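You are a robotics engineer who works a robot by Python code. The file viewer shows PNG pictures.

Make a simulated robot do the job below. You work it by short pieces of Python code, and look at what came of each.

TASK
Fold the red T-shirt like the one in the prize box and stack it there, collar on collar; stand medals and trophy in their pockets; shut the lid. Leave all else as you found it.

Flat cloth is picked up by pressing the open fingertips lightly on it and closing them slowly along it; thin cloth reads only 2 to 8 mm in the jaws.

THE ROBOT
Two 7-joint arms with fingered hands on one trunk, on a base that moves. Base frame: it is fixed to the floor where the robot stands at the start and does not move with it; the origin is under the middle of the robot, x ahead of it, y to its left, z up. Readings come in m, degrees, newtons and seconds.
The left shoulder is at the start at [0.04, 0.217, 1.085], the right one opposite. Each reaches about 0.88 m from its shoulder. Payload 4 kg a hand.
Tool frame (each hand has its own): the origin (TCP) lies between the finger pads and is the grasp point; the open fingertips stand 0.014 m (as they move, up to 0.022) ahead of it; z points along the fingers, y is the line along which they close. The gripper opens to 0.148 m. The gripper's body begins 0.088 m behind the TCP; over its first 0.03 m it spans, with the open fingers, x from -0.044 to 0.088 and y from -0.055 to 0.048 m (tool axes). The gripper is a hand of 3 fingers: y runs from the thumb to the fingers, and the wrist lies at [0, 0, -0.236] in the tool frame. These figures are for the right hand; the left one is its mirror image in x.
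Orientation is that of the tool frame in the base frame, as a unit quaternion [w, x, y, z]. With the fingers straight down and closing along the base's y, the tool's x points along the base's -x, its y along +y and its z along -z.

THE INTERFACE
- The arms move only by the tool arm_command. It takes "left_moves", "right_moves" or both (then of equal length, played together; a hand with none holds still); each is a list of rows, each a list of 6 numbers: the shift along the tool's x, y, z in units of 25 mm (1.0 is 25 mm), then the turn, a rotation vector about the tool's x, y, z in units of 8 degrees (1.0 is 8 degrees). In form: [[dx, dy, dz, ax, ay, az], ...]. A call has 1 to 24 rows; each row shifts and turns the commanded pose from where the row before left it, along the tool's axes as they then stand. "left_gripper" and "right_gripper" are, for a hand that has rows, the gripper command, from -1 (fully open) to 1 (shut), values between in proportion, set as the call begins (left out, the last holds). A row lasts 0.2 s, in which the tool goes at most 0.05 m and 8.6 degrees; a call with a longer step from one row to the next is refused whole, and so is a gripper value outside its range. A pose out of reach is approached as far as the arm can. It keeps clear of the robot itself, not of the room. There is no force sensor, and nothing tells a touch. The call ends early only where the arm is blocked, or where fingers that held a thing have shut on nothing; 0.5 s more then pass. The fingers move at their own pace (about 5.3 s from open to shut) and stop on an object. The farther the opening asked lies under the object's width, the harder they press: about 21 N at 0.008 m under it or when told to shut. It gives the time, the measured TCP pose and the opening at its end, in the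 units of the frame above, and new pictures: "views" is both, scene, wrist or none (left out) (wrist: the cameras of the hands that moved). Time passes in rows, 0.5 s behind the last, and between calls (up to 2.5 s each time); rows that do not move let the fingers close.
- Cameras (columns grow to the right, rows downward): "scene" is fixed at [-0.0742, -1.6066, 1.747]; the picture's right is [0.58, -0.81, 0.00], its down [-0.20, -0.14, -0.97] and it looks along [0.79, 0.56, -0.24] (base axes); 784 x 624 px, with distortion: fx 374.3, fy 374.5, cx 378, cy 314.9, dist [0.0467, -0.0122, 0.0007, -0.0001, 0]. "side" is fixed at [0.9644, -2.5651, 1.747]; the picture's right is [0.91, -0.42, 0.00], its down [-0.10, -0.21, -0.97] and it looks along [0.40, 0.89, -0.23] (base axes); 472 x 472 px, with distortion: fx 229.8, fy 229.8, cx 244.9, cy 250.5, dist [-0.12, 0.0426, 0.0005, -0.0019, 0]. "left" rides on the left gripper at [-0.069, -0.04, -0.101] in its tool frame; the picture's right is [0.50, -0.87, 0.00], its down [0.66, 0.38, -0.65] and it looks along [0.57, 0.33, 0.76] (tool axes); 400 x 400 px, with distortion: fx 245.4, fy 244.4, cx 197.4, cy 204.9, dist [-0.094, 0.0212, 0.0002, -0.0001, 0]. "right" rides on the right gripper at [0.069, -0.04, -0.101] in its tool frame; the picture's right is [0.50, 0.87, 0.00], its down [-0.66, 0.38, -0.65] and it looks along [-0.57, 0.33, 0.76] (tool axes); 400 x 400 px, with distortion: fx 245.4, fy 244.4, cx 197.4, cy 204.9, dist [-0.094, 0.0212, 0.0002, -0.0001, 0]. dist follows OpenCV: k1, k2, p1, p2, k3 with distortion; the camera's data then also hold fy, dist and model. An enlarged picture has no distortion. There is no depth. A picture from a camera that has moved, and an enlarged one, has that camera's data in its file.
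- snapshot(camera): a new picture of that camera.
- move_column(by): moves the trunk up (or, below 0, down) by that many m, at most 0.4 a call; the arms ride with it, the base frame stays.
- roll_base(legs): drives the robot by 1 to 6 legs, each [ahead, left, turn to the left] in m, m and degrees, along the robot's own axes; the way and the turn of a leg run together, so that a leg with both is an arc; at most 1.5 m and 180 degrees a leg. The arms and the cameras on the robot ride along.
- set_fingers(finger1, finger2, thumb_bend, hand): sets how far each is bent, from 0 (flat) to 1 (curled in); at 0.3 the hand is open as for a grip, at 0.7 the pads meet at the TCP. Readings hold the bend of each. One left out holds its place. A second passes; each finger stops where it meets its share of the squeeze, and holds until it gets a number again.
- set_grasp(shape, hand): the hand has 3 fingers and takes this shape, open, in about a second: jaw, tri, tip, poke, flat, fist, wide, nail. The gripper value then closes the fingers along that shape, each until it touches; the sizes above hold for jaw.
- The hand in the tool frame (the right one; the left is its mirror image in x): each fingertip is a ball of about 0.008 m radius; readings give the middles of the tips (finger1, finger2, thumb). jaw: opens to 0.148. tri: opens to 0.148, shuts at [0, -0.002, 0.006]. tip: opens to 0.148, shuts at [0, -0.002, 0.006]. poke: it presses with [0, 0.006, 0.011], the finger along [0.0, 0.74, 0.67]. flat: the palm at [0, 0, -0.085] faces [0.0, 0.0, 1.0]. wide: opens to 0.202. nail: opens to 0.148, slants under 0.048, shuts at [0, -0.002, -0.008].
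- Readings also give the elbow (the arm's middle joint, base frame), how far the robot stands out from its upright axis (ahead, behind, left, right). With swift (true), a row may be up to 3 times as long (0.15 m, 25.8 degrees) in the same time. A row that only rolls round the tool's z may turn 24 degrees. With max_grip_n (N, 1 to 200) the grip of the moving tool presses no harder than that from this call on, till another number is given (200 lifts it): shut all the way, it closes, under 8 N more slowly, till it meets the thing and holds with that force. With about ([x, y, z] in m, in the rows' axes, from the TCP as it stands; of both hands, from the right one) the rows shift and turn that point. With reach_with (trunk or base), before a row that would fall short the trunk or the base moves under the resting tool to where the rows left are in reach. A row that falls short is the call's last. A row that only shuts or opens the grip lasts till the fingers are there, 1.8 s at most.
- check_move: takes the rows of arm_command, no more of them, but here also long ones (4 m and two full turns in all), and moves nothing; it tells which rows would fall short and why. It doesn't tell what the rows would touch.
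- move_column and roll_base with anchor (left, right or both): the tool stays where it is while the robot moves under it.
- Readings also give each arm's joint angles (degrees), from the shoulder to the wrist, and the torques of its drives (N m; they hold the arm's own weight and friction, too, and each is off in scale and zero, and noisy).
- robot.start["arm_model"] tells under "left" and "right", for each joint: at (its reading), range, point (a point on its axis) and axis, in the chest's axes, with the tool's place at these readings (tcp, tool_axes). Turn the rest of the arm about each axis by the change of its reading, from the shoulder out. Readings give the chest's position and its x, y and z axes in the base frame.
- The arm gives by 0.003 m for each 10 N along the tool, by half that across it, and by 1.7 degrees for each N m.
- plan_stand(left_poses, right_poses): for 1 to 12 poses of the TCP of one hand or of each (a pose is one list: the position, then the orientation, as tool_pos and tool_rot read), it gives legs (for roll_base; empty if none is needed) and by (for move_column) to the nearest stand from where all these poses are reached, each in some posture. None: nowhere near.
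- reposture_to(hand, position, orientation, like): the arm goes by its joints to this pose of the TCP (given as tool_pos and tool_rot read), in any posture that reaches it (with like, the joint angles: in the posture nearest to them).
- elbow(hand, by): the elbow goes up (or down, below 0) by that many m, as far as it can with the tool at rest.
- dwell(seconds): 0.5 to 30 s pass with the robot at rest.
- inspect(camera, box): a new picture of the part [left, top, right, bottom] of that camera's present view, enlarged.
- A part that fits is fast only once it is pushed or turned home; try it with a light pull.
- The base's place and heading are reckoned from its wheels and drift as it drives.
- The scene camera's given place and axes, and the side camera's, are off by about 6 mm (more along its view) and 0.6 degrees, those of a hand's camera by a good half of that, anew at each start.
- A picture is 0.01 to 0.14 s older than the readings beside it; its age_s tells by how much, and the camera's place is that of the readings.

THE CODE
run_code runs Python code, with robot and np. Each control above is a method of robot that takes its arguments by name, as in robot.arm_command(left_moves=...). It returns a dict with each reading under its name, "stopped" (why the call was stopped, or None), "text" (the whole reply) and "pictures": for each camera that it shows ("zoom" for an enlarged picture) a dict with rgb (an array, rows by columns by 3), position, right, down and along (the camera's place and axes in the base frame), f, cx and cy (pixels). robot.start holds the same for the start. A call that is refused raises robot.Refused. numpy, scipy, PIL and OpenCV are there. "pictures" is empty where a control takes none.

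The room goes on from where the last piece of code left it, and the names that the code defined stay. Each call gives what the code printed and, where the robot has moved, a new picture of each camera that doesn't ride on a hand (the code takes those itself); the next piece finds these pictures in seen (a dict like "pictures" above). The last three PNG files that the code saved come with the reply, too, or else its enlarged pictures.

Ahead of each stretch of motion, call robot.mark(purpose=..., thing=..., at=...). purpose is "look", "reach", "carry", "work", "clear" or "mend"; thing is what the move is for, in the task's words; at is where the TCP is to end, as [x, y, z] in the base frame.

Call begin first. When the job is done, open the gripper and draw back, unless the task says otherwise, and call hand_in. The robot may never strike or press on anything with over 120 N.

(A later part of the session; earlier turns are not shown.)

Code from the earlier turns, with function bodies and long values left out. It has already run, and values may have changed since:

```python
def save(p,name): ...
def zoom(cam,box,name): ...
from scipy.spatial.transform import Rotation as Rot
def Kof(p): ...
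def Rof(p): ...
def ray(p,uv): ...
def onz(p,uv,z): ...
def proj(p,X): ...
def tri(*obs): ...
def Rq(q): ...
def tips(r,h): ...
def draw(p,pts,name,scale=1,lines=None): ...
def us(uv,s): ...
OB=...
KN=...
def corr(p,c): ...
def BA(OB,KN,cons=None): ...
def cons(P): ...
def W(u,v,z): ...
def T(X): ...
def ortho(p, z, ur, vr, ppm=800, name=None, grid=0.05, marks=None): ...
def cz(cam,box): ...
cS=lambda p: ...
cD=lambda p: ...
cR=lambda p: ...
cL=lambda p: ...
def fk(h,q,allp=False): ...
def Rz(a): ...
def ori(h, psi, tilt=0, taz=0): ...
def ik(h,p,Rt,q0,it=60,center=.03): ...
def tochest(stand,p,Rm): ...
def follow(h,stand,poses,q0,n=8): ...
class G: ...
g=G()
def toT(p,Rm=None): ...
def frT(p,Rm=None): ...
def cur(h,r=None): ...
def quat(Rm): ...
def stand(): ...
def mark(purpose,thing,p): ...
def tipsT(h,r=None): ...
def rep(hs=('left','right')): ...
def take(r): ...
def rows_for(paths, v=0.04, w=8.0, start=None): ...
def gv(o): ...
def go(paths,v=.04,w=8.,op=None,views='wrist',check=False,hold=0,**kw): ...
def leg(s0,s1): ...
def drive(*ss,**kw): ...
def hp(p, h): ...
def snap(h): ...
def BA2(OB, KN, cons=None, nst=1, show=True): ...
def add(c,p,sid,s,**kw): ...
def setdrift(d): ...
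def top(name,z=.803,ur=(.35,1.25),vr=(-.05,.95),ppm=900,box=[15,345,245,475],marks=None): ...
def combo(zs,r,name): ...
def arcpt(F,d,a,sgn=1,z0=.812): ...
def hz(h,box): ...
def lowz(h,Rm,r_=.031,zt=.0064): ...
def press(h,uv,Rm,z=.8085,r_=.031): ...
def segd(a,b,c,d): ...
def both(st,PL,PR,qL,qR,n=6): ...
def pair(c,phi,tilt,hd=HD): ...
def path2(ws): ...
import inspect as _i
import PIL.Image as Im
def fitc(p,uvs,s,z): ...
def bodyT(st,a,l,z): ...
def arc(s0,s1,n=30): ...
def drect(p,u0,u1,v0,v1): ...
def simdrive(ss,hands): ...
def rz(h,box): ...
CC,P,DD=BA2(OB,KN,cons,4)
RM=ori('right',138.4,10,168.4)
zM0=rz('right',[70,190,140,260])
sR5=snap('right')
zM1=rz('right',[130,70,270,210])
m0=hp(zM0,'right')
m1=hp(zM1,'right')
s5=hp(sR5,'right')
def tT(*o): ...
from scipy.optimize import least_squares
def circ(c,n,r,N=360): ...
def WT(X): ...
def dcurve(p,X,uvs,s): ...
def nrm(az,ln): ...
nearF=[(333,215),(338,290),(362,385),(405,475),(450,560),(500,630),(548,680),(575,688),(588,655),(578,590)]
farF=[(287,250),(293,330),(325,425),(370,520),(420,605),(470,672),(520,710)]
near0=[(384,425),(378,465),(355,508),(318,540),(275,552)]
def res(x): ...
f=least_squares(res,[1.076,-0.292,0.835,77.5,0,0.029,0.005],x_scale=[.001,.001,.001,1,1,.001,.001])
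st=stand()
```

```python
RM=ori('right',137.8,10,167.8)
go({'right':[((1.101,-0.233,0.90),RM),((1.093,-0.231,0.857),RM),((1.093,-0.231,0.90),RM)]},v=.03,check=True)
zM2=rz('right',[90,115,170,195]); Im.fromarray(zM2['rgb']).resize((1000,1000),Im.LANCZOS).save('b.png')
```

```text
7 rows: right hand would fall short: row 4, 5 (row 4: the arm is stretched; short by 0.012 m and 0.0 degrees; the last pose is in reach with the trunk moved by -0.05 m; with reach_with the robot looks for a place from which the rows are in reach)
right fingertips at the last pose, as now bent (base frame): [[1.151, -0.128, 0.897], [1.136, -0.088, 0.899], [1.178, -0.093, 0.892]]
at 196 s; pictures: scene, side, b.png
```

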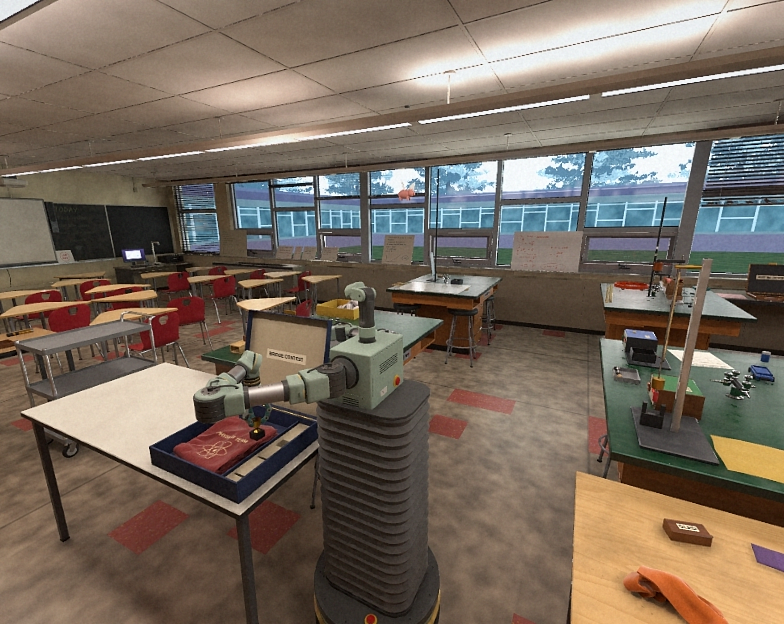

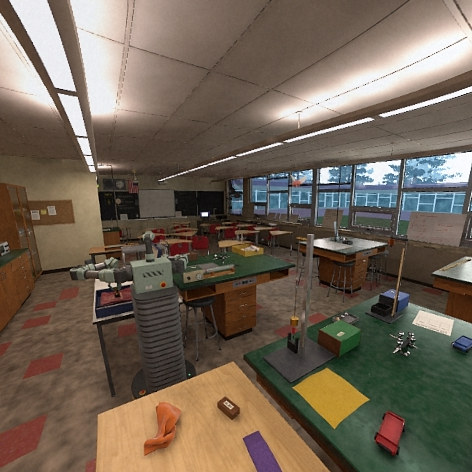

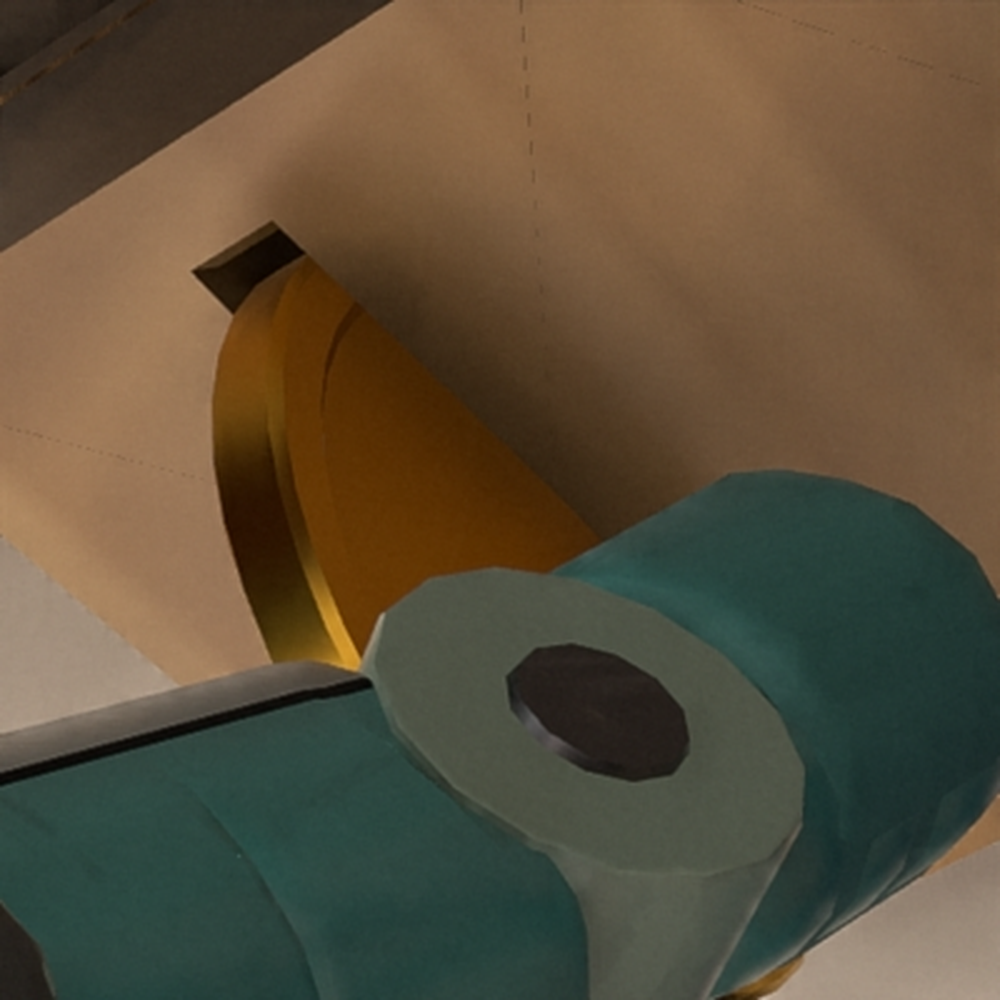

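```python
nM=nrm(77.8,0); aM=np.array([np.sin(np.radians(10))*np.cos(np.radians(-12.2)),np.sin(np.radians(10))*np.sin(np.radians(-12.2)),np.cos(np.radians(10))])
c1=np.array([1.0757,-0.2922,0.8354])
pg=c1+nM*0.0036+aM*0.022; print(pg, (tipsT('right')-T(cur('right')[0]))@nM if False else (tipsT('right')-np.array([1.0877,-0.2984,0.916]))@nM)
mark('reach','medal',pg)
go({'right':[(pg+aM*0.028,RM),(pg,RM)]},v=[.02,.012],views='none')
rep(('right',)); print((tipsT('right')-c1)@nM)
z=rz('right',[130,110,270,250]); Im.fromarray(z['rgb']).resize((800,800),Im.LANCZOS).save('a.png')
```

```text
[ 1.0802 -0.2895  0.8571] [-0.0257  0.0125  0.0135]
right rows 5 err mm [-0.5 -0.6  1.1] deg [-0.  -0.1 -0.1]
t 198.3 stopped None stand [ 0.8985 -0.9226 90.0925  1.2149]
  right [ 1.0797 -0.2901  0.8582] zax [-0.167  0.036 -0.985] open 0.0343 q [79.0, 25.3, -92.1, 57.6, -112.3, 85.3, 78.7] tau [21.11, 0.74, 6.43, 1.03, 0.3, 0.05, -0.04]
[-0.0228  0.0157  0.0161]
at 198 s; pictures: scene, side, a.png
```

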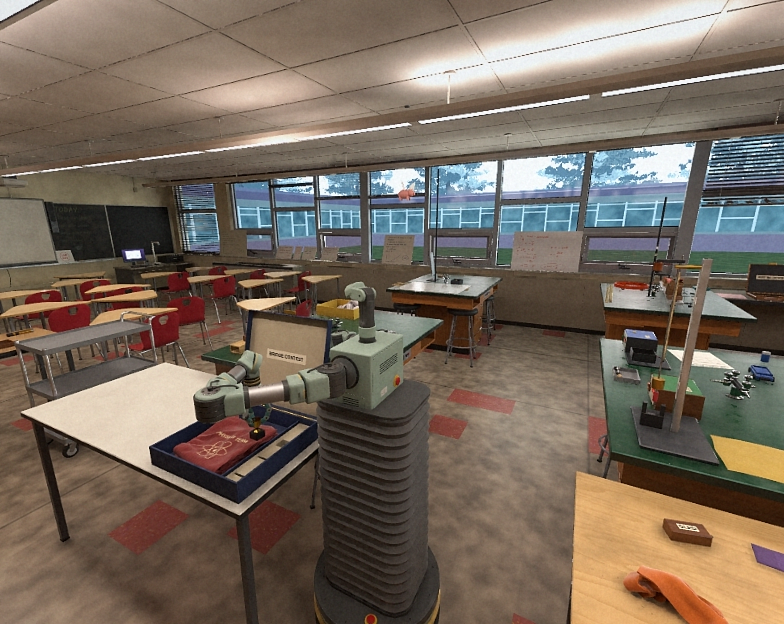

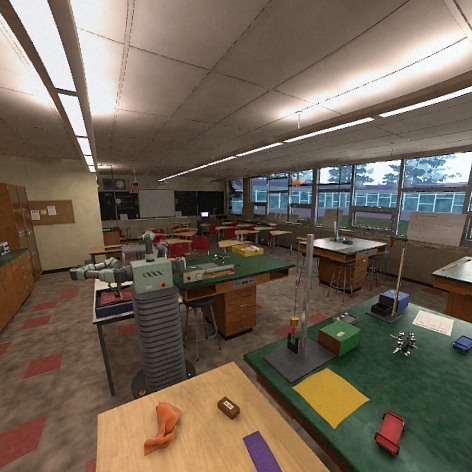

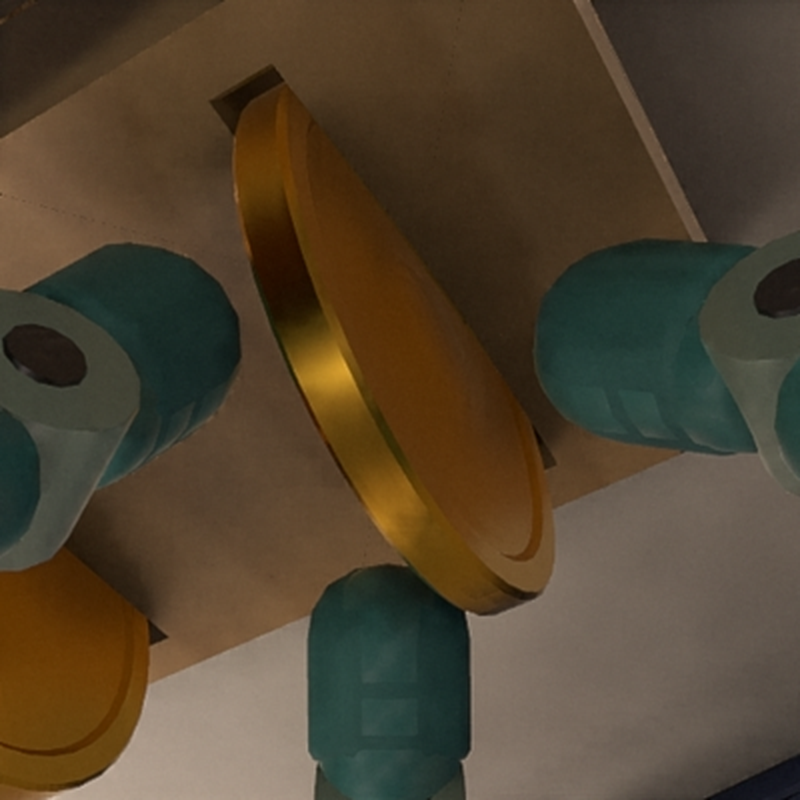

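```python
zM3=z
go({'right':[(pg,RM)]},op={'right':0.0},hold=5,max_grip_n=200,views='none')
rep(('right',)); print((tipsT('right')-c1)@nM, tipsT('right'))
zM4=rz('right',[130,110,270,250]); Im.fromarray(zM4['rgb']).resize((800,800),Im.LANCZOS).save('a.png')
```

```text
right rows 6 err mm [ 0.  -0.6  1.2] deg [-0.  -0.1 -0.1]
t 201.1 stopped None stand [ 0.8985 -0.9226 90.0925  1.2149]
  right [ 1.0802 -0.2901  0.8583] zax [-0.167  0.036 -0.985] open 0.0042 q [79.1, 25.4, -92.1, 57.7, -112.3, 85.3, 78.7] tau [21.51, 0.39, 7.07, 0.48, 0.38, -0.04, -0.03]
[-0.0103  0.0066  0.006 ] [[ 1.0758 -0.3028  0.8528]
 [ 1.0747 -0.2852  0.8558]
 [ 1.086  -0.2882  0.8526]]
at 201 s; pictures: scene, side, a.png
```

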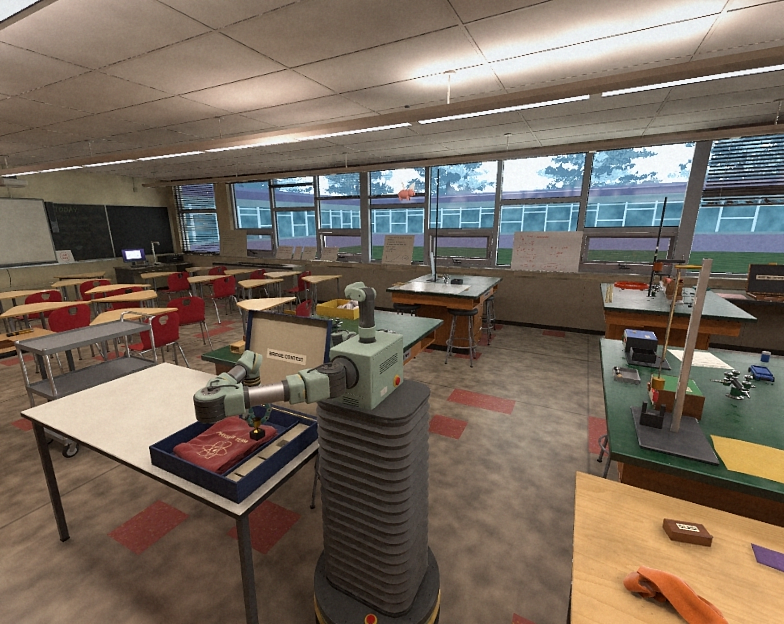

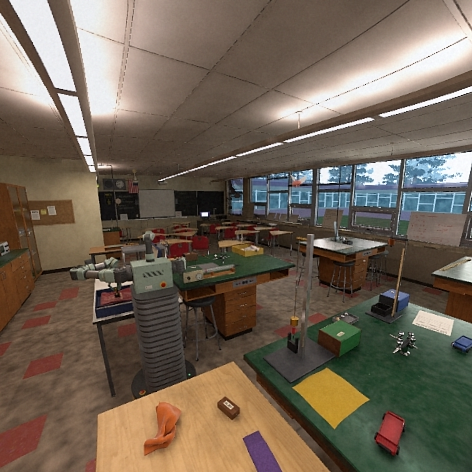

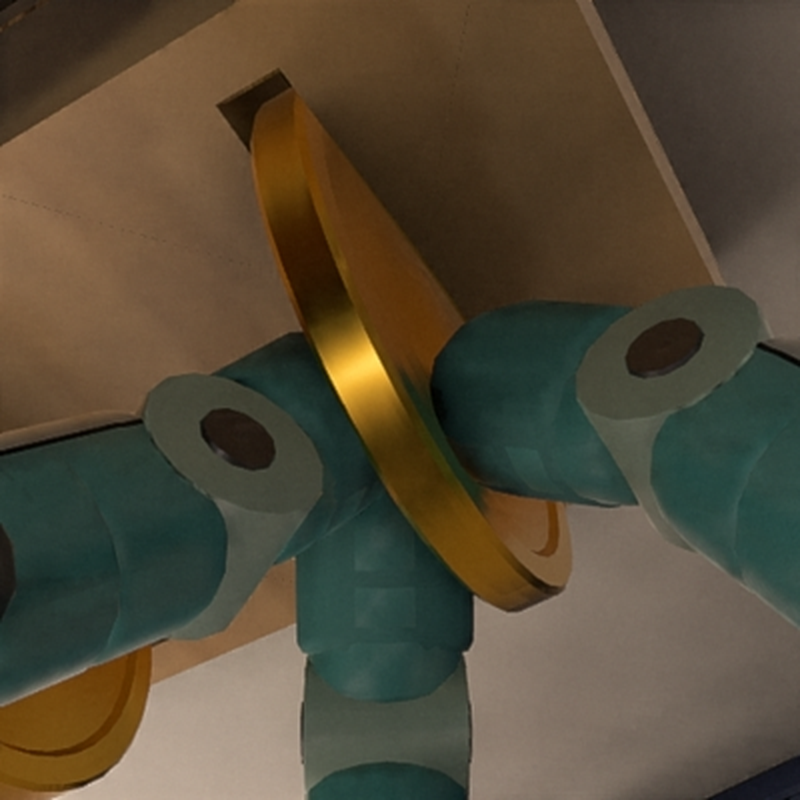

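```python
mark('carry','medal',(1.085,-0.288,0.905))
p1=pg+nM*0.0015
go({'right':[(p1+[0,0,0.004],RM),(p1+[0,0,0.024],RM),(p1+[0.003,-0.001,0.048],RM)]},v=[.004,.008,.015],views='none')
rep(('right',))
zM5=rz('right',[130,110,270,250]); Im.fromarray(zM5['rgb']).resize((800,800),Im.LANCZOS).save('a.png')
sR6=snap('right'); Im.fromarray(sR6['rgb']).resize((960,960),Im.LANCZOS).save('b.png')
```

```text
right rows 7 err mm [ 0.6 -1.2  1.1] deg [-0.  -0.1 -0.1]
t 203.2 stopped None stand [ 0.8985 -0.9226 90.0925  1.2149]
  right [ 1.0841 -0.2902  0.9062] zax [-0.167  0.036 -0.985] open 0.0046 q [83.9, 27.3, -92.5, 61.3, -111.9, 89.8, 78.8] tau [21.61, 0.15, 7.16, 0.26, 0.35, 0.08, -0.09]
at 203 s; pictures: scene, side, a.png, b.png
```

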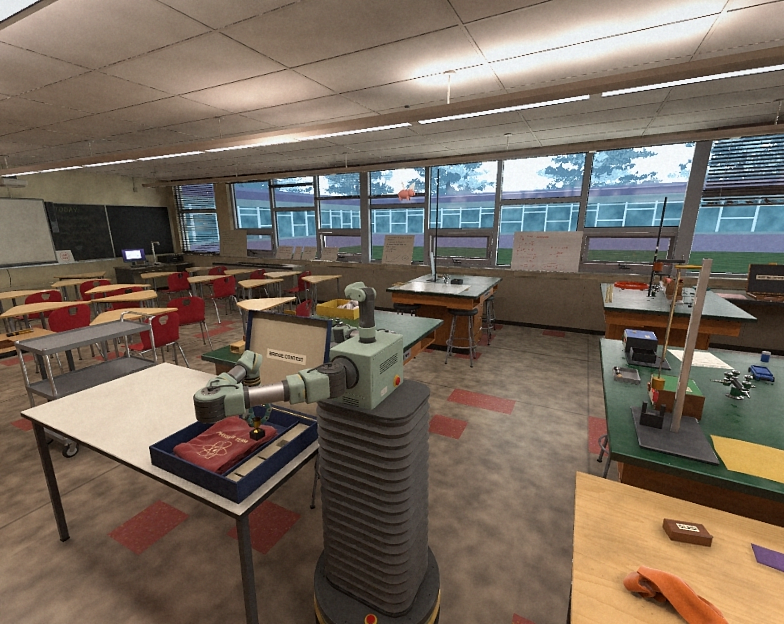

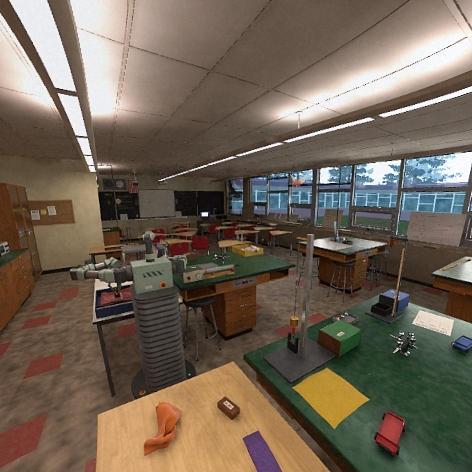

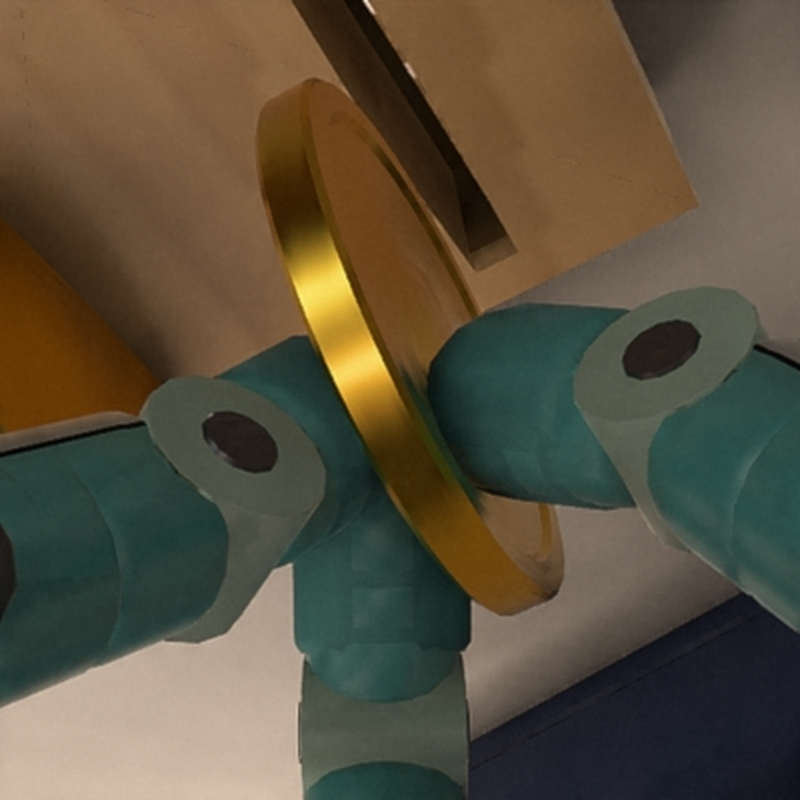

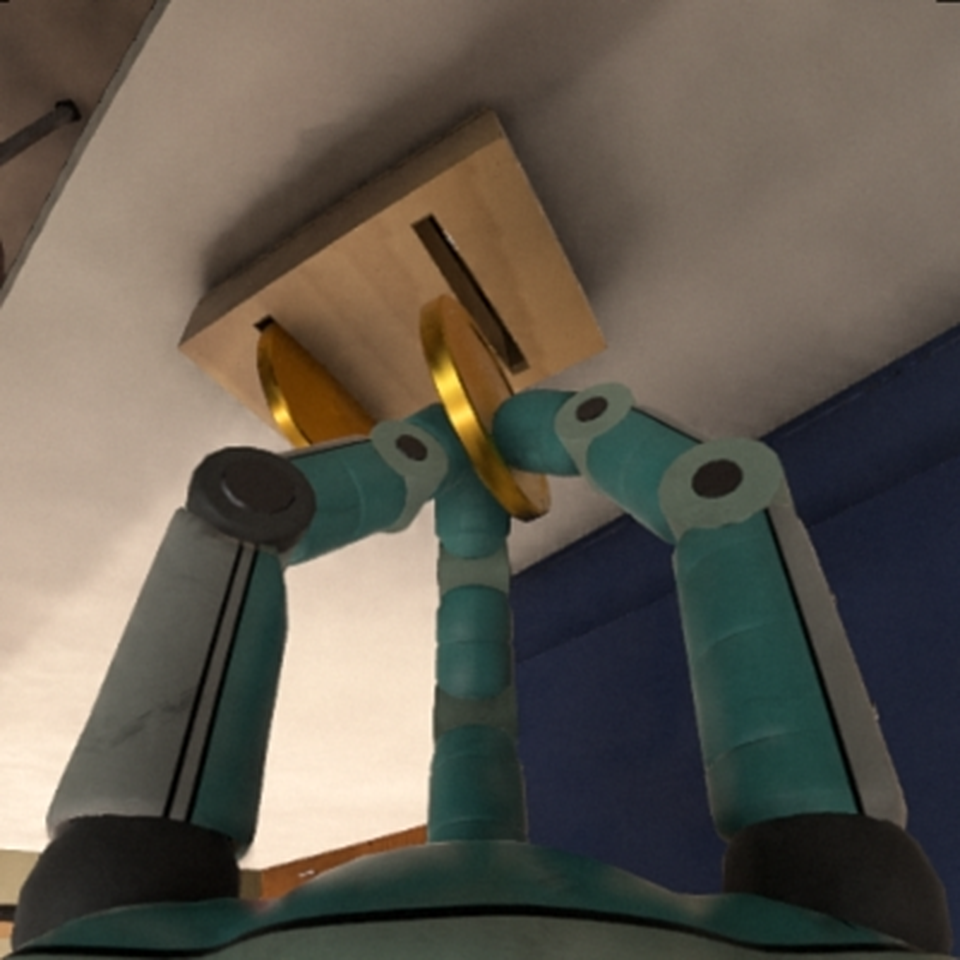

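```python
def poseT(h):
    p,Rm=cur(h); return p,Rm
p_,R_=cur('right'); print(p_, R_ if not hasattr(R_,'as_matrix') else R_.as_matrix())
m5=hp(zM5,'right')
nF=[(310,82),(304,130),(315,200),(340,290),(375,375),(420,460),(470,535),(520,588),(548,598),(562,560),(556,510),(478,312),(440,240),(400,170),(360,115),(332,86)]
fF=[(258,125),(258,180),(275,250),(305,330),(345,420),(390,495),(440,565),(490,610)]
def fitmedal(p,nF,fF,s,x0,tips=None,fixr=0.0295):
    def res(x):
        c=x[:3]; n=nrm(x[3],x[4]); r=x[5]; t=x[6]
        o=[dcurve(p,circ(c-n*t/2,n,r,120),nF,s),dcurve(p,circ(c+n*t/2,n,r,120),fF,s),[(r-fixr)/0.0002]]
        if tips is not None:
            d=(tips-c)@n; o.append([(d[0]+(d[1]+d[2])/2)/2/0.0003])
        return np.concatenate(o)
    f=least_squares(res,x0,x_scale=[.001,.001,.001,1,1,.001,.001]); return f
f=fitmedal(m5,nF,fF,2,[1.08,-0.294,0.884,77.8,0,0.0295,0.005],tipsT('right')); print(f.x.round(4),f.fun.round(1))
f2=fitmedal(m5,nF,fF,2,[1.08,-0.294,0.884,77.8,0,0.0295,0.005]); print(f2.x.round(4),f2.fun.round(1))
print(tipsT('right'),(tipsT('right')-f.x[:3])@nrm(*f.x[3:5]))
s6=hp(sR6,'right')
print([T(onz(s6,us(uv,2.4),0.829)).round(4).tolist()[:2] for uv in [(503,134),(178,346),(607,345),(412,223),(432,212),(529,367),(513,373),(252,325),(270,314)]])
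```

```text
[ 1.0841 -0.2902  0.9062] [[ 0.2972 -0.9401 -0.1672]
 [-0.951  -0.3071  0.0362]
 [-0.0854  0.1483 -0.9853]]
[ 1.0808 -0.2939  0.8853 76.5097  0.9314  0.0293  0.0044] [ 0.1 -3.4 -1.7  1.   1.9  1.5  0.6 -0.4 -0.5  0.7  1.4 -1.2 -1.7 -0.8 -0.2  1.2 -0.1  0.8  0.8  0.2  0.7 -0.6 -0.8 -0.9 -1.1 -1.4]
[ 1.08   -0.2933  0.8842 76.5081  0.8739  0.0295  0.0044] [ 0.5 -3.2 -1.7  1.   1.8  1.5  0.6 -0.3 -0.1  1.   1.6 -1.2 -1.8 -0.8 -0.1  1.3  0.1  0.8  0.7  0.   0.5 -0.7 -0.9 -0.7  0. ]
[[ 1.0804 -0.3033  0.9019]
 [ 1.0786 -0.2853  0.9037]
 [ 1.0887 -0.2876  0.9001]] [-0.009   0.0081  0.0082]
[[1.1088, -0.3306], [1.1347, -0.2136], [1.0315, -0.3134], [1.1086, -0.2965], [1.1069, -0.3028], [1.0437, -0.2881], [1.0457, -0.2824], [1.1217, -0.2368], [1.1199, -0.2441]]
at 203 s; pictures: none, as the robot has not moved
```

```python
cM=np.array([1.0806,-0.2937,0.885]); nMd=nrm(76.5,0.9)
c_tool=R_.T@(cM-p_); n_tool=R_.T@nMd; print(c_tool,n_tool)
def RR(psi,t=10): return ori('right',psi,t,psi+30)
st=stand()
P1=(0.70,-1.12,110,1.215)
path=[((1.105,-0.36,0.95),RR(150)),((1.135,-0.50,0.99),RR(195)),((1.14,-0.585,0.995),RR(221.3))]
q=follow('right',st,[(p_,RM)]+path,g.r['right_joint angles'])
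pc=bodyT(P1,0.3375,-0.2415,0.995)
q=follow('right',P1,[(pc,RR(241.3)),((0.5224,-0.577,0.99),RR(241.3))],q)
q=follow('right',(0.70,-1.12,110,1.135),[((0.5224,-0.577,0.91),RR(241.3)),((0.5224,-0.577,0.88),RR(241.3))],q)
simdrive([tuple(st[:3]),(0.88,-1.15,92),P1[:3]],{'L':(0.38,0.25),'R':(0.3375,-0.2415),'cam':(0.3375+0.07,-0.2415-0.066),'wr':(0.3375+0.04,-0.2415-0.013)})
```

```text
[0.0041 0.0012 0.0214] [-0.8566 -0.5157 -0.0193]
right [ 1.084 -0.29   0.906] [  86.   26. -100.   58. -104.   85.   78.] err 0.000 0.0 worst 0.000 elbow [ 1.25 -0.55  1.19]
right [ 1.105 -0.36   0.95 ] [  92.   38. -100.   82. -106.   89.   76.] err 0.000 0.0 worst 0.000 elbow [ 1.31 -0.58  1.22]
right [ 1.135 -0.5    0.99 ] [  98.   52. -100.  111. -108.   99.   42.] err 0.000 0.0 worst 0.000 elbow [ 1.38 -0.64  1.24]
right [ 1.14  -0.585  0.995] [  98.   57.  -98.  129. -110.  105.   26.] err 0.000 0.0 worst 0.000 elbow [ 1.41 -0.67  1.24]
right [ 0.812 -0.72   0.995] [  97.   57.  -97.  129. -111.  105.   26.] err 0.000 0.0 worst 0.000 elbow [ 1.09 -0.71  1.24]
right [ 0.522 -0.577  0.99 ] [  97.    4. -107.   54.  -98.  104.    2.] err 0.000 0.0 worst 0.000 elbow [ 0.76 -0.67  1.25]
right [ 0.522 -0.577  0.91 ] [  97.    4. -106.   54.  -98.  104.    2.] err 0.000 0.0 worst 0.000 elbow [ 0.76 -0.67  1.17]
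right [ 0.522 -0.577  0.88 ] [  94.    4. -106.   53.  -99.  101.    3.] err 0.000 0.0 worst 0.000 elbow [ 0.76 -0.67  1.15]
[ 0.88 -1.15 92.  ] col-table 0.024 base-leg 0.078 back 0.140 {'L': np.float64(0.242), 'R': np.float64(0.082), 'cam': np.float64(0.136), 'wr': np.float64(0.088)}
[  0.7   -1.12 110.  ] col-table 0.179 base-leg 0.236 back 0.140 {'L': np.float64(0.31), 'R': np.float64(0.099), 'cam': np.float64(0.008), 'wr': np.float64(0.057)}
at 203 s; pictures: none, as the robot has not moved
```

```python
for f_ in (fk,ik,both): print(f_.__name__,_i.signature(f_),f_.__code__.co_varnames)
o=fk('right',np.array(g.r['right_joint angles'])); print(type(o),[np.shape(x) for x in o]); print(o)
import dis; dis.dis(follow)
```

```text
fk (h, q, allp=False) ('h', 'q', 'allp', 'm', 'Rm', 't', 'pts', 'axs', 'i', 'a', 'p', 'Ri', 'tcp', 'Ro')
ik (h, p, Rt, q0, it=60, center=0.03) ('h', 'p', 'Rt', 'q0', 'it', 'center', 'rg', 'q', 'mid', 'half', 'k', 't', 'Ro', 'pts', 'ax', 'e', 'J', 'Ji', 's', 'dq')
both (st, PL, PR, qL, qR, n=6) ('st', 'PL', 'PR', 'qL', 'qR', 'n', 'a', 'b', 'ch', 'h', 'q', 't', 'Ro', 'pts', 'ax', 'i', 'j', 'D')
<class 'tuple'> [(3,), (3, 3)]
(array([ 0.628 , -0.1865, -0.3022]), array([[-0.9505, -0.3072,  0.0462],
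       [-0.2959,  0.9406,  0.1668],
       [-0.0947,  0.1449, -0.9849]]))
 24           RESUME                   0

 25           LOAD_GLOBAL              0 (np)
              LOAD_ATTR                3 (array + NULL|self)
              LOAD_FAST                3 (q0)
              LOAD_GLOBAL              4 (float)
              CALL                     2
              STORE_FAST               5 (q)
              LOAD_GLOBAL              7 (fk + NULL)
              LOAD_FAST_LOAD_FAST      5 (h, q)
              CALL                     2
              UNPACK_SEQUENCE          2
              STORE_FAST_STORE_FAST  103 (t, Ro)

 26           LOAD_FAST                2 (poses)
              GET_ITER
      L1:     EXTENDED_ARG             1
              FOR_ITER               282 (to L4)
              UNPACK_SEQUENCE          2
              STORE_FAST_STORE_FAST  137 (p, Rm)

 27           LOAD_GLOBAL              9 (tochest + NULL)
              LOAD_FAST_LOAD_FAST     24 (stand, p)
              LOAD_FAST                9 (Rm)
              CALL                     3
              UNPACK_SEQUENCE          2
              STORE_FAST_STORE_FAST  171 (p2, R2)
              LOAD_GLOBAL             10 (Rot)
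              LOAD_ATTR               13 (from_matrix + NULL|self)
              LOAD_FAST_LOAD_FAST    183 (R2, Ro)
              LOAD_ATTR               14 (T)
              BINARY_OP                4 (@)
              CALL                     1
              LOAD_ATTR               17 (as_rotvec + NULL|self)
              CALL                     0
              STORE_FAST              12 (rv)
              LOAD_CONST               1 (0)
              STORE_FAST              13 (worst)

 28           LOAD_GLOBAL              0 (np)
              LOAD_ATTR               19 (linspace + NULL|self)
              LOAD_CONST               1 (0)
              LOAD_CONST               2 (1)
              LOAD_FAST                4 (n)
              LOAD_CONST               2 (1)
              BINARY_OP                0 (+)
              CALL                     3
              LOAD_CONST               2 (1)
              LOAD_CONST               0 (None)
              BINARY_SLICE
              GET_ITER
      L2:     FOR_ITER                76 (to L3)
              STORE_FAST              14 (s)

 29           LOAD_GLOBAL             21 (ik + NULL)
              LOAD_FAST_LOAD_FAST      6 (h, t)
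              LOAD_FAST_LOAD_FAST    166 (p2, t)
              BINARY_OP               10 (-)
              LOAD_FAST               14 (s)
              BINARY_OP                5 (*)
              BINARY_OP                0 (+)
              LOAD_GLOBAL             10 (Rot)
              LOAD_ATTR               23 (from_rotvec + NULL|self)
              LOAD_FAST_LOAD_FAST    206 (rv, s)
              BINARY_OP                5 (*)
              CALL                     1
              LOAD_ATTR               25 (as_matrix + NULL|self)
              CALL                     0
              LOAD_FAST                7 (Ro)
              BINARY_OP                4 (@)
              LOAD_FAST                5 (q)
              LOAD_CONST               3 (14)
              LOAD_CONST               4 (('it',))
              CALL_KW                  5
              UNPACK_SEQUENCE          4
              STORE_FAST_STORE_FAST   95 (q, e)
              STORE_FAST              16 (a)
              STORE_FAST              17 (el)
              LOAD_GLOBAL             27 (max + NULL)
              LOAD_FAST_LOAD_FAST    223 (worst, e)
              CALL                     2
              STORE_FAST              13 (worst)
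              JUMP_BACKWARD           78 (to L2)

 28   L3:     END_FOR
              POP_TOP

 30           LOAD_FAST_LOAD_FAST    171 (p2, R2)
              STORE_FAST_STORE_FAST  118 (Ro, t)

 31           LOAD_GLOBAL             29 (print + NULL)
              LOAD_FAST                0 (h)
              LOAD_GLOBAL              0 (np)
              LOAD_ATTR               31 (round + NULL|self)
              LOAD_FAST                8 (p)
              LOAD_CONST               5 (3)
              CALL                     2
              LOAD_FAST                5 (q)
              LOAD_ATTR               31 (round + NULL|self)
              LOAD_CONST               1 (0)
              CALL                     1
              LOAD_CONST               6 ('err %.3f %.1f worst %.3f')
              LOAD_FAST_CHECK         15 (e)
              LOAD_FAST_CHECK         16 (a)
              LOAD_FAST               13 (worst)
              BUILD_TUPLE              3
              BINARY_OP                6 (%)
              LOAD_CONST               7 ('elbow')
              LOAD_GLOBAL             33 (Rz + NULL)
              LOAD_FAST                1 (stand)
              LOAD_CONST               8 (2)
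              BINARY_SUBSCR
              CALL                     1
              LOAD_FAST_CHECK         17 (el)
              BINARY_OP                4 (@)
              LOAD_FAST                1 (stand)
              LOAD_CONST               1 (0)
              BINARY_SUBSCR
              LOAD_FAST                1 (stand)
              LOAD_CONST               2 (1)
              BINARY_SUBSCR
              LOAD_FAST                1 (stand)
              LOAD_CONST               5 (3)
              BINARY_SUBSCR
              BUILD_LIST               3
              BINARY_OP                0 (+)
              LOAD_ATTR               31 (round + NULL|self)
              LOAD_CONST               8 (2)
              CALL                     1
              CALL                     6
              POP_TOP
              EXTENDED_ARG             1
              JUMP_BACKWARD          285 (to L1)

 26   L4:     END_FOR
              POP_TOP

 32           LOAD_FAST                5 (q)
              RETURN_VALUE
at 203 s; pictures: none, as the robot has not moved
```

```python
def armsph(h,st,q):
    t,Ro,pts,ax=fk(h,np.array(q,float),True); pts=np.array(pts)
    sh,el=pts[1],pts[3]; wr=t-0.236*Ro[:,2]; S=[]
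    for s in np.linspace(0,1,6): S.append((sh+s*(el-sh),0.065,'up')); S.append((el+s*(wr-el),0.06,'fore'))
    for d,r in ((0.2,0.06),(0.16,0.06),(0.12,0.06),(0.08,0.065),(0.04,0.07)): S.append((t-d*Ro[:,2],r,'hand'))
    S.append((t+Ro@np.array([0.069 if h=='right' else -0.069,-0.04,-0.101]),0.03,'cam'))
    return [(Rz(st[2])@p+[st[0],st[1],st[3]],r,n) for p,r,n in S]
def dlid(p,th=104):
    th=np.radians(th); x=np.array([p[0]-0.904,p[2]-0.884]); s=x@[-np.cos(th),np.sin(th)]; t=x@[np.sin(th),np.cos(th)]
    return np.linalg.norm([max(-s,0,s-0.443),max(-t,0,t-0.04),max(-0.632-p[1],0,p[1]+0.151)])
def clr(h,st,q,th=104): return min((round(dlid(p,th)-r,3),n) for p,r,n in armsph(h,st,q))
def track(h,st,poses,q0,n=8,ths=None):
    q=np.array(q0,float); t,Ro=fk(h,q); out=[]
    for k,(p,Rm) in enumerate(poses):
        p2,R2=tochest(st,p,Rm); rv=Rot.from_matrix(R2@Ro.T).as_rotvec(); c=(9,''); w=0
        for s in np.linspace(0,1,n+1)[1:]:
            q,e,a,el=ik(h,t+(p2-t)*s,Rot.from_rotvec(rv*s).as_matrix()@Ro,q,it=14); c=min(c,clr(h,st,q)); w=max(w,e)
        t,Ro=p2,R2; print('  ',h,np.round(p,3),q.round(),'err %.3f'%w,'lid',c)
    return q
def dclr(h,ss,q,cz_):
    print('   drive',h,[min(clr(h,tuple(s)+(cz_,),q) for s in arc(a,b)) for a,b in zip(ss[:-1],ss[1:])])
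print(T(np.array(g.r['right_elbow'])),[x[0].round(3) for x in armsph('right',st,g.r['right_joint angles'])][10])
for P1,mid in (((0.56,-1.08,90),(0.88,-1.17,90)),((0.60,-1.12,95),(0.88,-1.17,90)),((0.52,-1.10,90),(0.89,-1.17,90))):
    print(P1); ps=241.3-(P1[2]-90)
    path=[((1.105,-0.36,0.95),RR(150)),((1.135,-0.50,0.99),RR(200)),((1.14,-0.60,0.995),RR(ps))]
    q=track('right',st,[(p_,RM)]+path,g.r['right_joint angles'])
    dclr('right',[tuple(st[:3]),mid,P1],q,1.215)
    q=track('right',P1+(1.215,),[((0.5224,-0.577,0.99),RR(241.3))],q)
    q=track('right',P1+(1.135,),[((0.5224,-0.577,0.88),RR(241.3))],q)
```

```text
[ 1.2766 -0.5837  1.178 ] [ 1.254 -0.55   1.18 ]
(0.56, -1.08, 90)
   right [ 1.084 -0.29   0.906] [  86.   26. -100.   58. -104.   85.   78.] err 0.000 lid (np.float64(0.05), 'fore')
   right [ 1.105 -0.36   0.95 ] [  92.   38. -100.   82. -106.   89.   76.] err 0.000 lid (np.float64(0.053), 'fore')
   right [ 1.135 -0.5    0.99 ] [  98.   52. -100.  111. -107.  100.   37.] err 0.000 lid (np.float64(0.065), 'fore')
   right [ 1.14  -0.6    0.995] [ 100.   56. -100.  132. -111.  106.   10.] err 0.000 lid (np.float64(0.045), 'fore')
   drive right [(np.float64(0.04), 'fore'), (np.float64(0.039), 'cam')]
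   right [ 0.522 -0.577  0.99 ] [  99.    1. -106.   68.  -97.  100.    0.] err 0.000 lid (np.float64(0.041), 'up')
   right [ 0.522 -0.577  0.88 ] [  96.    1. -107.   68.  -98.   98.    2.] err 0.000 lid (np.float64(0.154), 'up')
(0.6, -1.12, 95)
   right [ 1.084 -0.29   0.906] [  86.   26. -100.   58. -104.   85.   78.] err 0.000 lid (np.float64(0.05), 'fore')
   right [ 1.105 -0.36   0.95 ] [  92.   38. -100.   82. -106.   89.   76.] err 0.000 lid (np.float64(0.053), 'fore')
   right [ 1.135 -0.5    0.99 ] [  98.   52. -100.  111. -107.  100.   37.] err 0.000 lid (np.float64(0.065), 'fore')
   right [ 1.14  -0.6    0.995] [  99.   57.  -99.  132. -111.  106.   14.] err 0.000 lid (np.float64(0.048), 'fore')
   drive right [(np.float64(0.043), 'fore'), (np.float64(0.048), 'cam')]
   right [ 0.522 -0.577  0.99 ] [  98.   -2. -108.   53.  -97.  105.   -8.] err 0.000 lid (np.float64(0.045), 'up')
   right [ 0.522 -0.577  0.88 ] [  94.   -2. -107.   53.  -99.  102.   -7.] err 0.000 lid (np.float64(0.174), 'up')
(0.52, -1.1, 90)
   right [ 1.084 -0.29   0.906] [  86.   26. -100.   58. -104.   85.   78.] err 0.000 lid (np.float64(0.05), 'fore')
   right [ 1.105 -0.36   0.95 ] [  92.   38. -100.   82. -106.   89.   76.] err 0.000 lid (np.float64(0.053), 'fore')
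   right [ 1.135 -0.5    0.99 ] [  98.   52. -100.  111. -107.  100.   37.] err 0.000 lid (np.float64(0.065), 'fore')
   right [ 1.14  -0.6    0.995] [ 100.   56. -100.  132. -111.  106.   10.] err 0.000 lid (np.float64(0.045), 'fore')
   drive right [(np.float64(0.043), 'fore'), (np.float64(0.057), 'cam')]
   right [ 0.522 -0.577  0.99 ] [  99.    6. -107.   68.  -98.  102.   -5.] err 0.000 lid (np.float64(0.077), 'up')
   right [ 0.522 -0.577  0.88 ] [  96.    5. -108.   68.  -99.   99.   -4.] err 0.000 lid (np.float64(0.171), 'up')
at 203 s; pictures: none, as the robot has not moved
```

```python
mark('carry','medal',(0.5224,-0.577,0.99))
go({'right':[((1.105,-0.38,0.955),RR(142)),((1.13,-0.60,0.99),RR(155))]},v=[.03,.04],views='none')
st=stand(); ss=[tuple(st[:3]),(0.88,-1.14,90),(0.53,-1.10,90)]
dclr('right',ss,g.r['right_joint angles'],1.215); dclr('left',ss,g.r['left_joint angles'],1.215)
drive(*ss[1:])
sL7=snap('left'); sR7=snap('right')
for p,h,n in ((sL7,'left','a.png'),(sR7,'right','b.png')):
    Im.fromarray(p['rgb']).resize((960,960),Im.LANCZOS).save(n)
    q=hp(p,h)
    print(h,{k:(proj(q,P[k])[0]*2.4).round().tolist() for k in ['tNR','tFR','bNR','bNL','bFL','bFR','bNRb','bFRb','pFL','pNL','BFL','AFL']})
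```

```text
right rows 10 err mm [ 0.1 -1.6  0.9] deg [-0.2 -0.2 -0.2]
   drive right [(np.float64(0.071), 'fore'), (np.float64(0.099), 'hand')]
   drive left [(np.float64(0.221), 'hand'), (np.float64(0.267), 'hand')]
t 210.7 stopped None stand [ 0.5324 -1.1045 90.2925  1.2148]
  left [ 0.2774 -0.7224  0.9987] zax [ 0.004 -0.001 -1.   ] open 0.0353 q [89.3, 57.4, -84.4, 129.3, -125.5, 115.1, 132.6] tau [15.32, -0.22, 6.45, 2.04, 0.01, 0.29, -0.05]
  right [ 0.7626 -0.7793  0.9914] zax [-0.168 -0.016 -0.986] open 0.0046 q [92.2, 64.4, -90.2, 139.9, -114.5, 97.4, 100.9] tau [11.3, -0.45, 6.7, 0.2, 0.26, -0.02, -0.03]
left {'tNR': [272.0, 396.0], 'tFR': [-348.0, 635.0], 'bNR': [225.0, 551.0], 'bNL': [508.0, 838.0], 'bFL': [182.0, 869.0], 'bFR': [-212.0, 678.0], 'bNRb': [266.0, 459.0], 'bFRb': [-133.0, 597.0], 'pFL': [2.0, 668.0], 'pNL': [39.0, 659.0], 'BFL': [122.0, 646.0], 'AFL': [236.0, 617.0]}
right {'tNR': [501.0, 573.0], 'tFR': [62981850.0, 74565873.0], 'bNR': [453.0, 660.0], 'bNL': [49.0, 769.0], 'bFL': [-1121.0, 608.0], 'bFR': [-286.0, 58.0], 'bNRb': [446.0, 572.0], 'bFRb': [-94.0, 10.0], 'pFL': [44.0, 423.0], 'pNL': [119.0, 476.0], 'BFL': [215.0, 553.0], 'AFL': [318.0, 621.0]}
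at 211 s; pictures: scene, side, a.png, b.png
```

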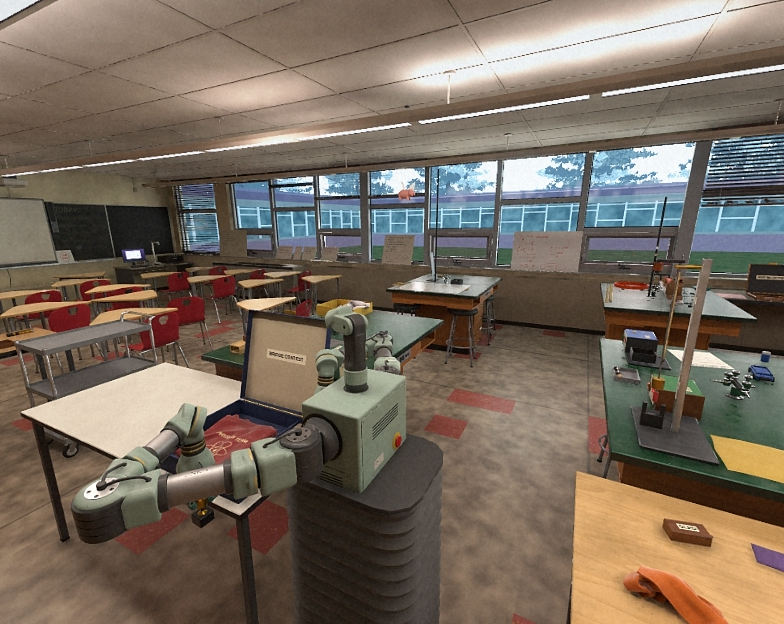

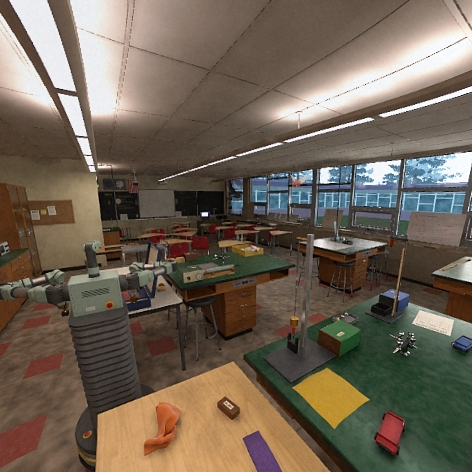

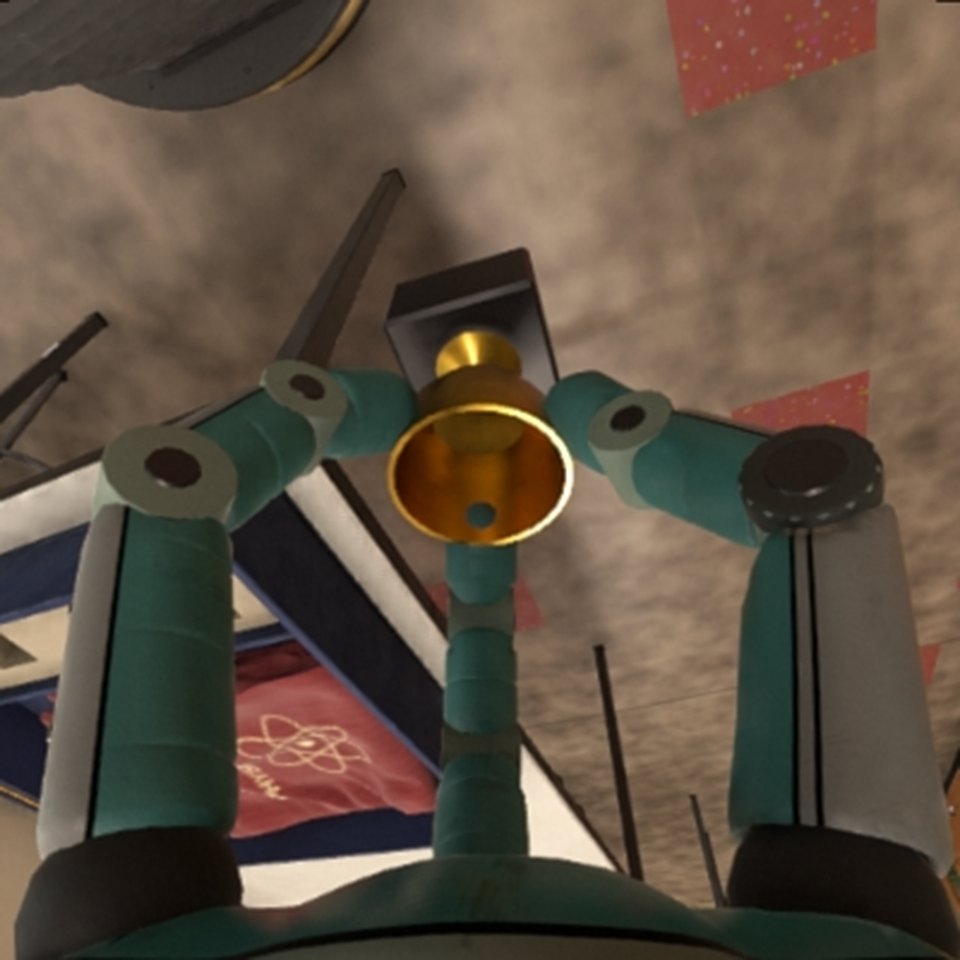

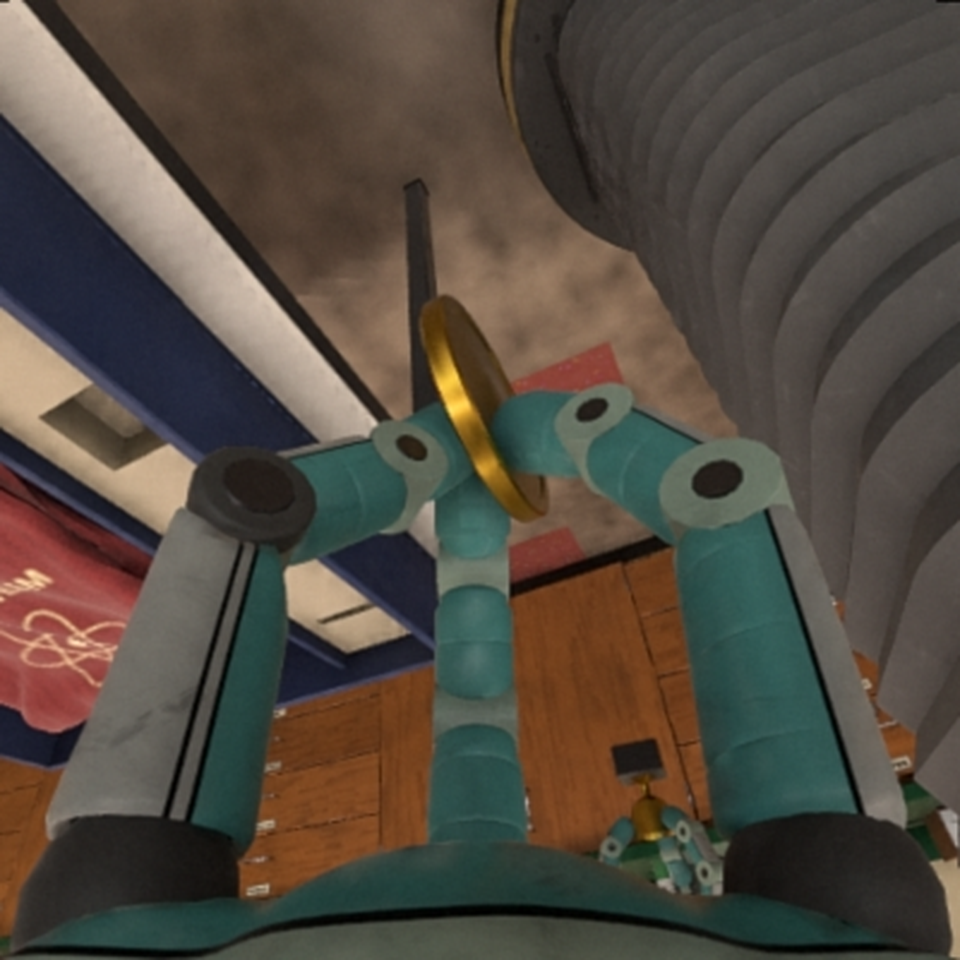

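```python
add('R',sR7,5,2.4,pFL=(39,417),pNL=(116,470),AFL=(318,620))
add('L',sL7,5,2.4,pNL=(37,660))
import io,contextlib
def recal(n):
    global CC,P,DD
    with contextlib.redirect_stdout(io.StringIO()) as s: CC,P,DD=BA2(OB,KN,cons,n)
    print(s.getvalue().split('\n')[0]); setdrift(DD[n]); g.cmd={}; print('stand',np.round(stand(),4),'drift',DD[n][:2].round(4),np.degrees(DD[n][2]).round(2))
recal(5)
def medalpose(c,nT=(-1,0,0),psi=241.3,t=10):
    R0=RR(psi,t); n0=R0@n_tool; nT=np.array(nT,float); ax=np.cross(n0,nT)
    Rm=Rot.from_rotvec(ax/np.linalg.norm(ax)*np.arcsin(np.linalg.norm(ax))).as_matrix()@R0
    return np.array(c)-Rm@c_tool,Rm
slotA=np.array([(T(P['AFL'])[0]+T(P['ANL'])[0])/2,-0.581]); print(slotA)
ph,Rh=medalpose((slotA[0],slotA[1],0.905)); print(ph,Rh[:,2])
path=[((0.62,-0.66,0.99),RR(215)),(ph+[0.006,-0.006,0.035],Rh),(ph,Rh)]
track('right',stand(),path,g.r['right_joint angles'])
go({'right':path},v=[.03,.025,.015],check=True)
```

```text
cost 30.252627765440398 big: []
stand [ 0.5257 -1.1028 89.9774  1.2148] drift [-0.0469 -0.0368] 2.78
[ 0.5226 -0.581 ]
[ 0.5181 -0.5783  0.9261] [ 0.0193 -0.1736 -0.9846]
   right [ 0.62 -0.66  0.99] [  99.   29. -102.  102. -102.   95.   37.] err 0.000 lid (np.float64(0.075), 'up')
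   right [ 0.524 -0.584  0.961] [  97.    5. -108.   68.  -99.   99.   -2.] err 0.000 lid (np.float64(0.091), 'up')
   right [ 0.518 -0.578  0.926] [  93.    3. -108.   64. -101.   97.   -3.] err 0.000 lid (np.float64(0.191), 'up')
17 rows: every row is in reach
right fingertips at the last pose, as now bent (base frame): [[0.63, -0.496, 0.921], [0.613, -0.502, 0.923], [0.613, -0.492, 0.92]]
at 211 s; pictures: scene, side
```

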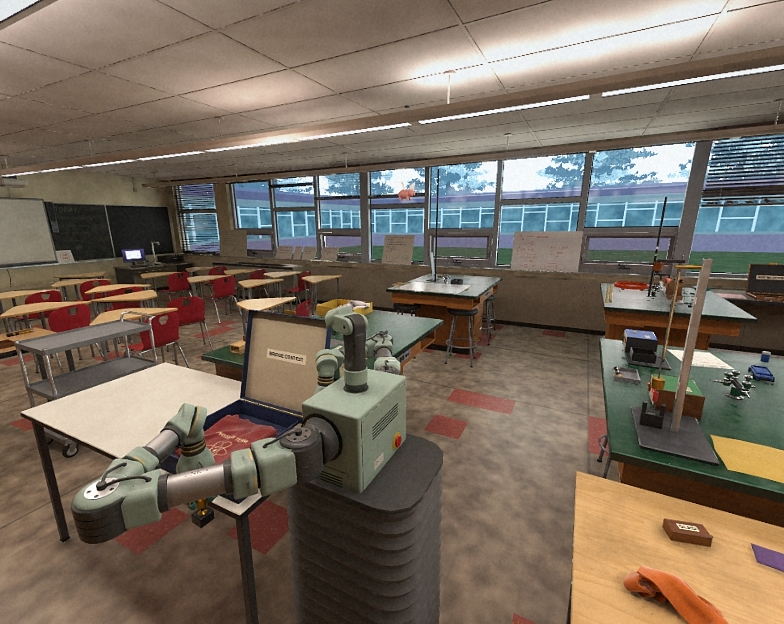

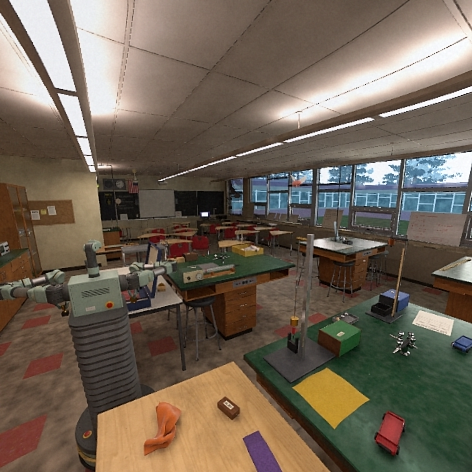

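```python
mark('carry','medal',ph)
go({'right':path},v=[.03,.025,.015],views='none')
rep(('right',))
sR8=snap('right'); Im.fromarray(sR8['rgb']).resize((960,960),Im.LANCZOS).save('b.png')
zS1=rz('right',[135,70,285,220]); Im.fromarray(zS1['rgb']).resize((1000,1000),Im.LANCZOS).save('a.png')
q=hp(sR8,'right'); print({k:(proj(q,P[k])[0]*2.4).round().tolist() for k in ['tNR','bNR','pFL','pNL','BFL','BNL','BFR','BNR','AFL','ANL']})
```

```text
right rows 17 err mm [-0.3  0.4 -0.5] deg [-0.   0.2 -0. ]
t 215.0 stopped None stand [ 0.5258 -1.1028 89.9774  1.2148]
  right [ 0.5178 -0.5779  0.9256] zax [ 0.016 -0.174 -0.985] open 0.0046 q [91.9, 4.2, -105.0, 67.6, -104.6, 99.2, -1.1] tau [20.65, 0.46, 7.22, -0.19, 0.35, 0.2, -0.09]
{'tNR': [381.0, 457.0], 'bNR': [388.0, 526.0], 'pFL': [2713.0, -1394.0], 'pNL': [1359.0, -347.0], 'BFL': [820.0, -38.0], 'BNL': [789.0, -20.0], 'BFR': [840.0, 205.0], 'BNR': [812.0, 214.0], 'AFL': [412.0, 201.0], 'ANL': [389.0, 215.0]}
at 215 s; pictures: scene, side, b.png, a.png
```

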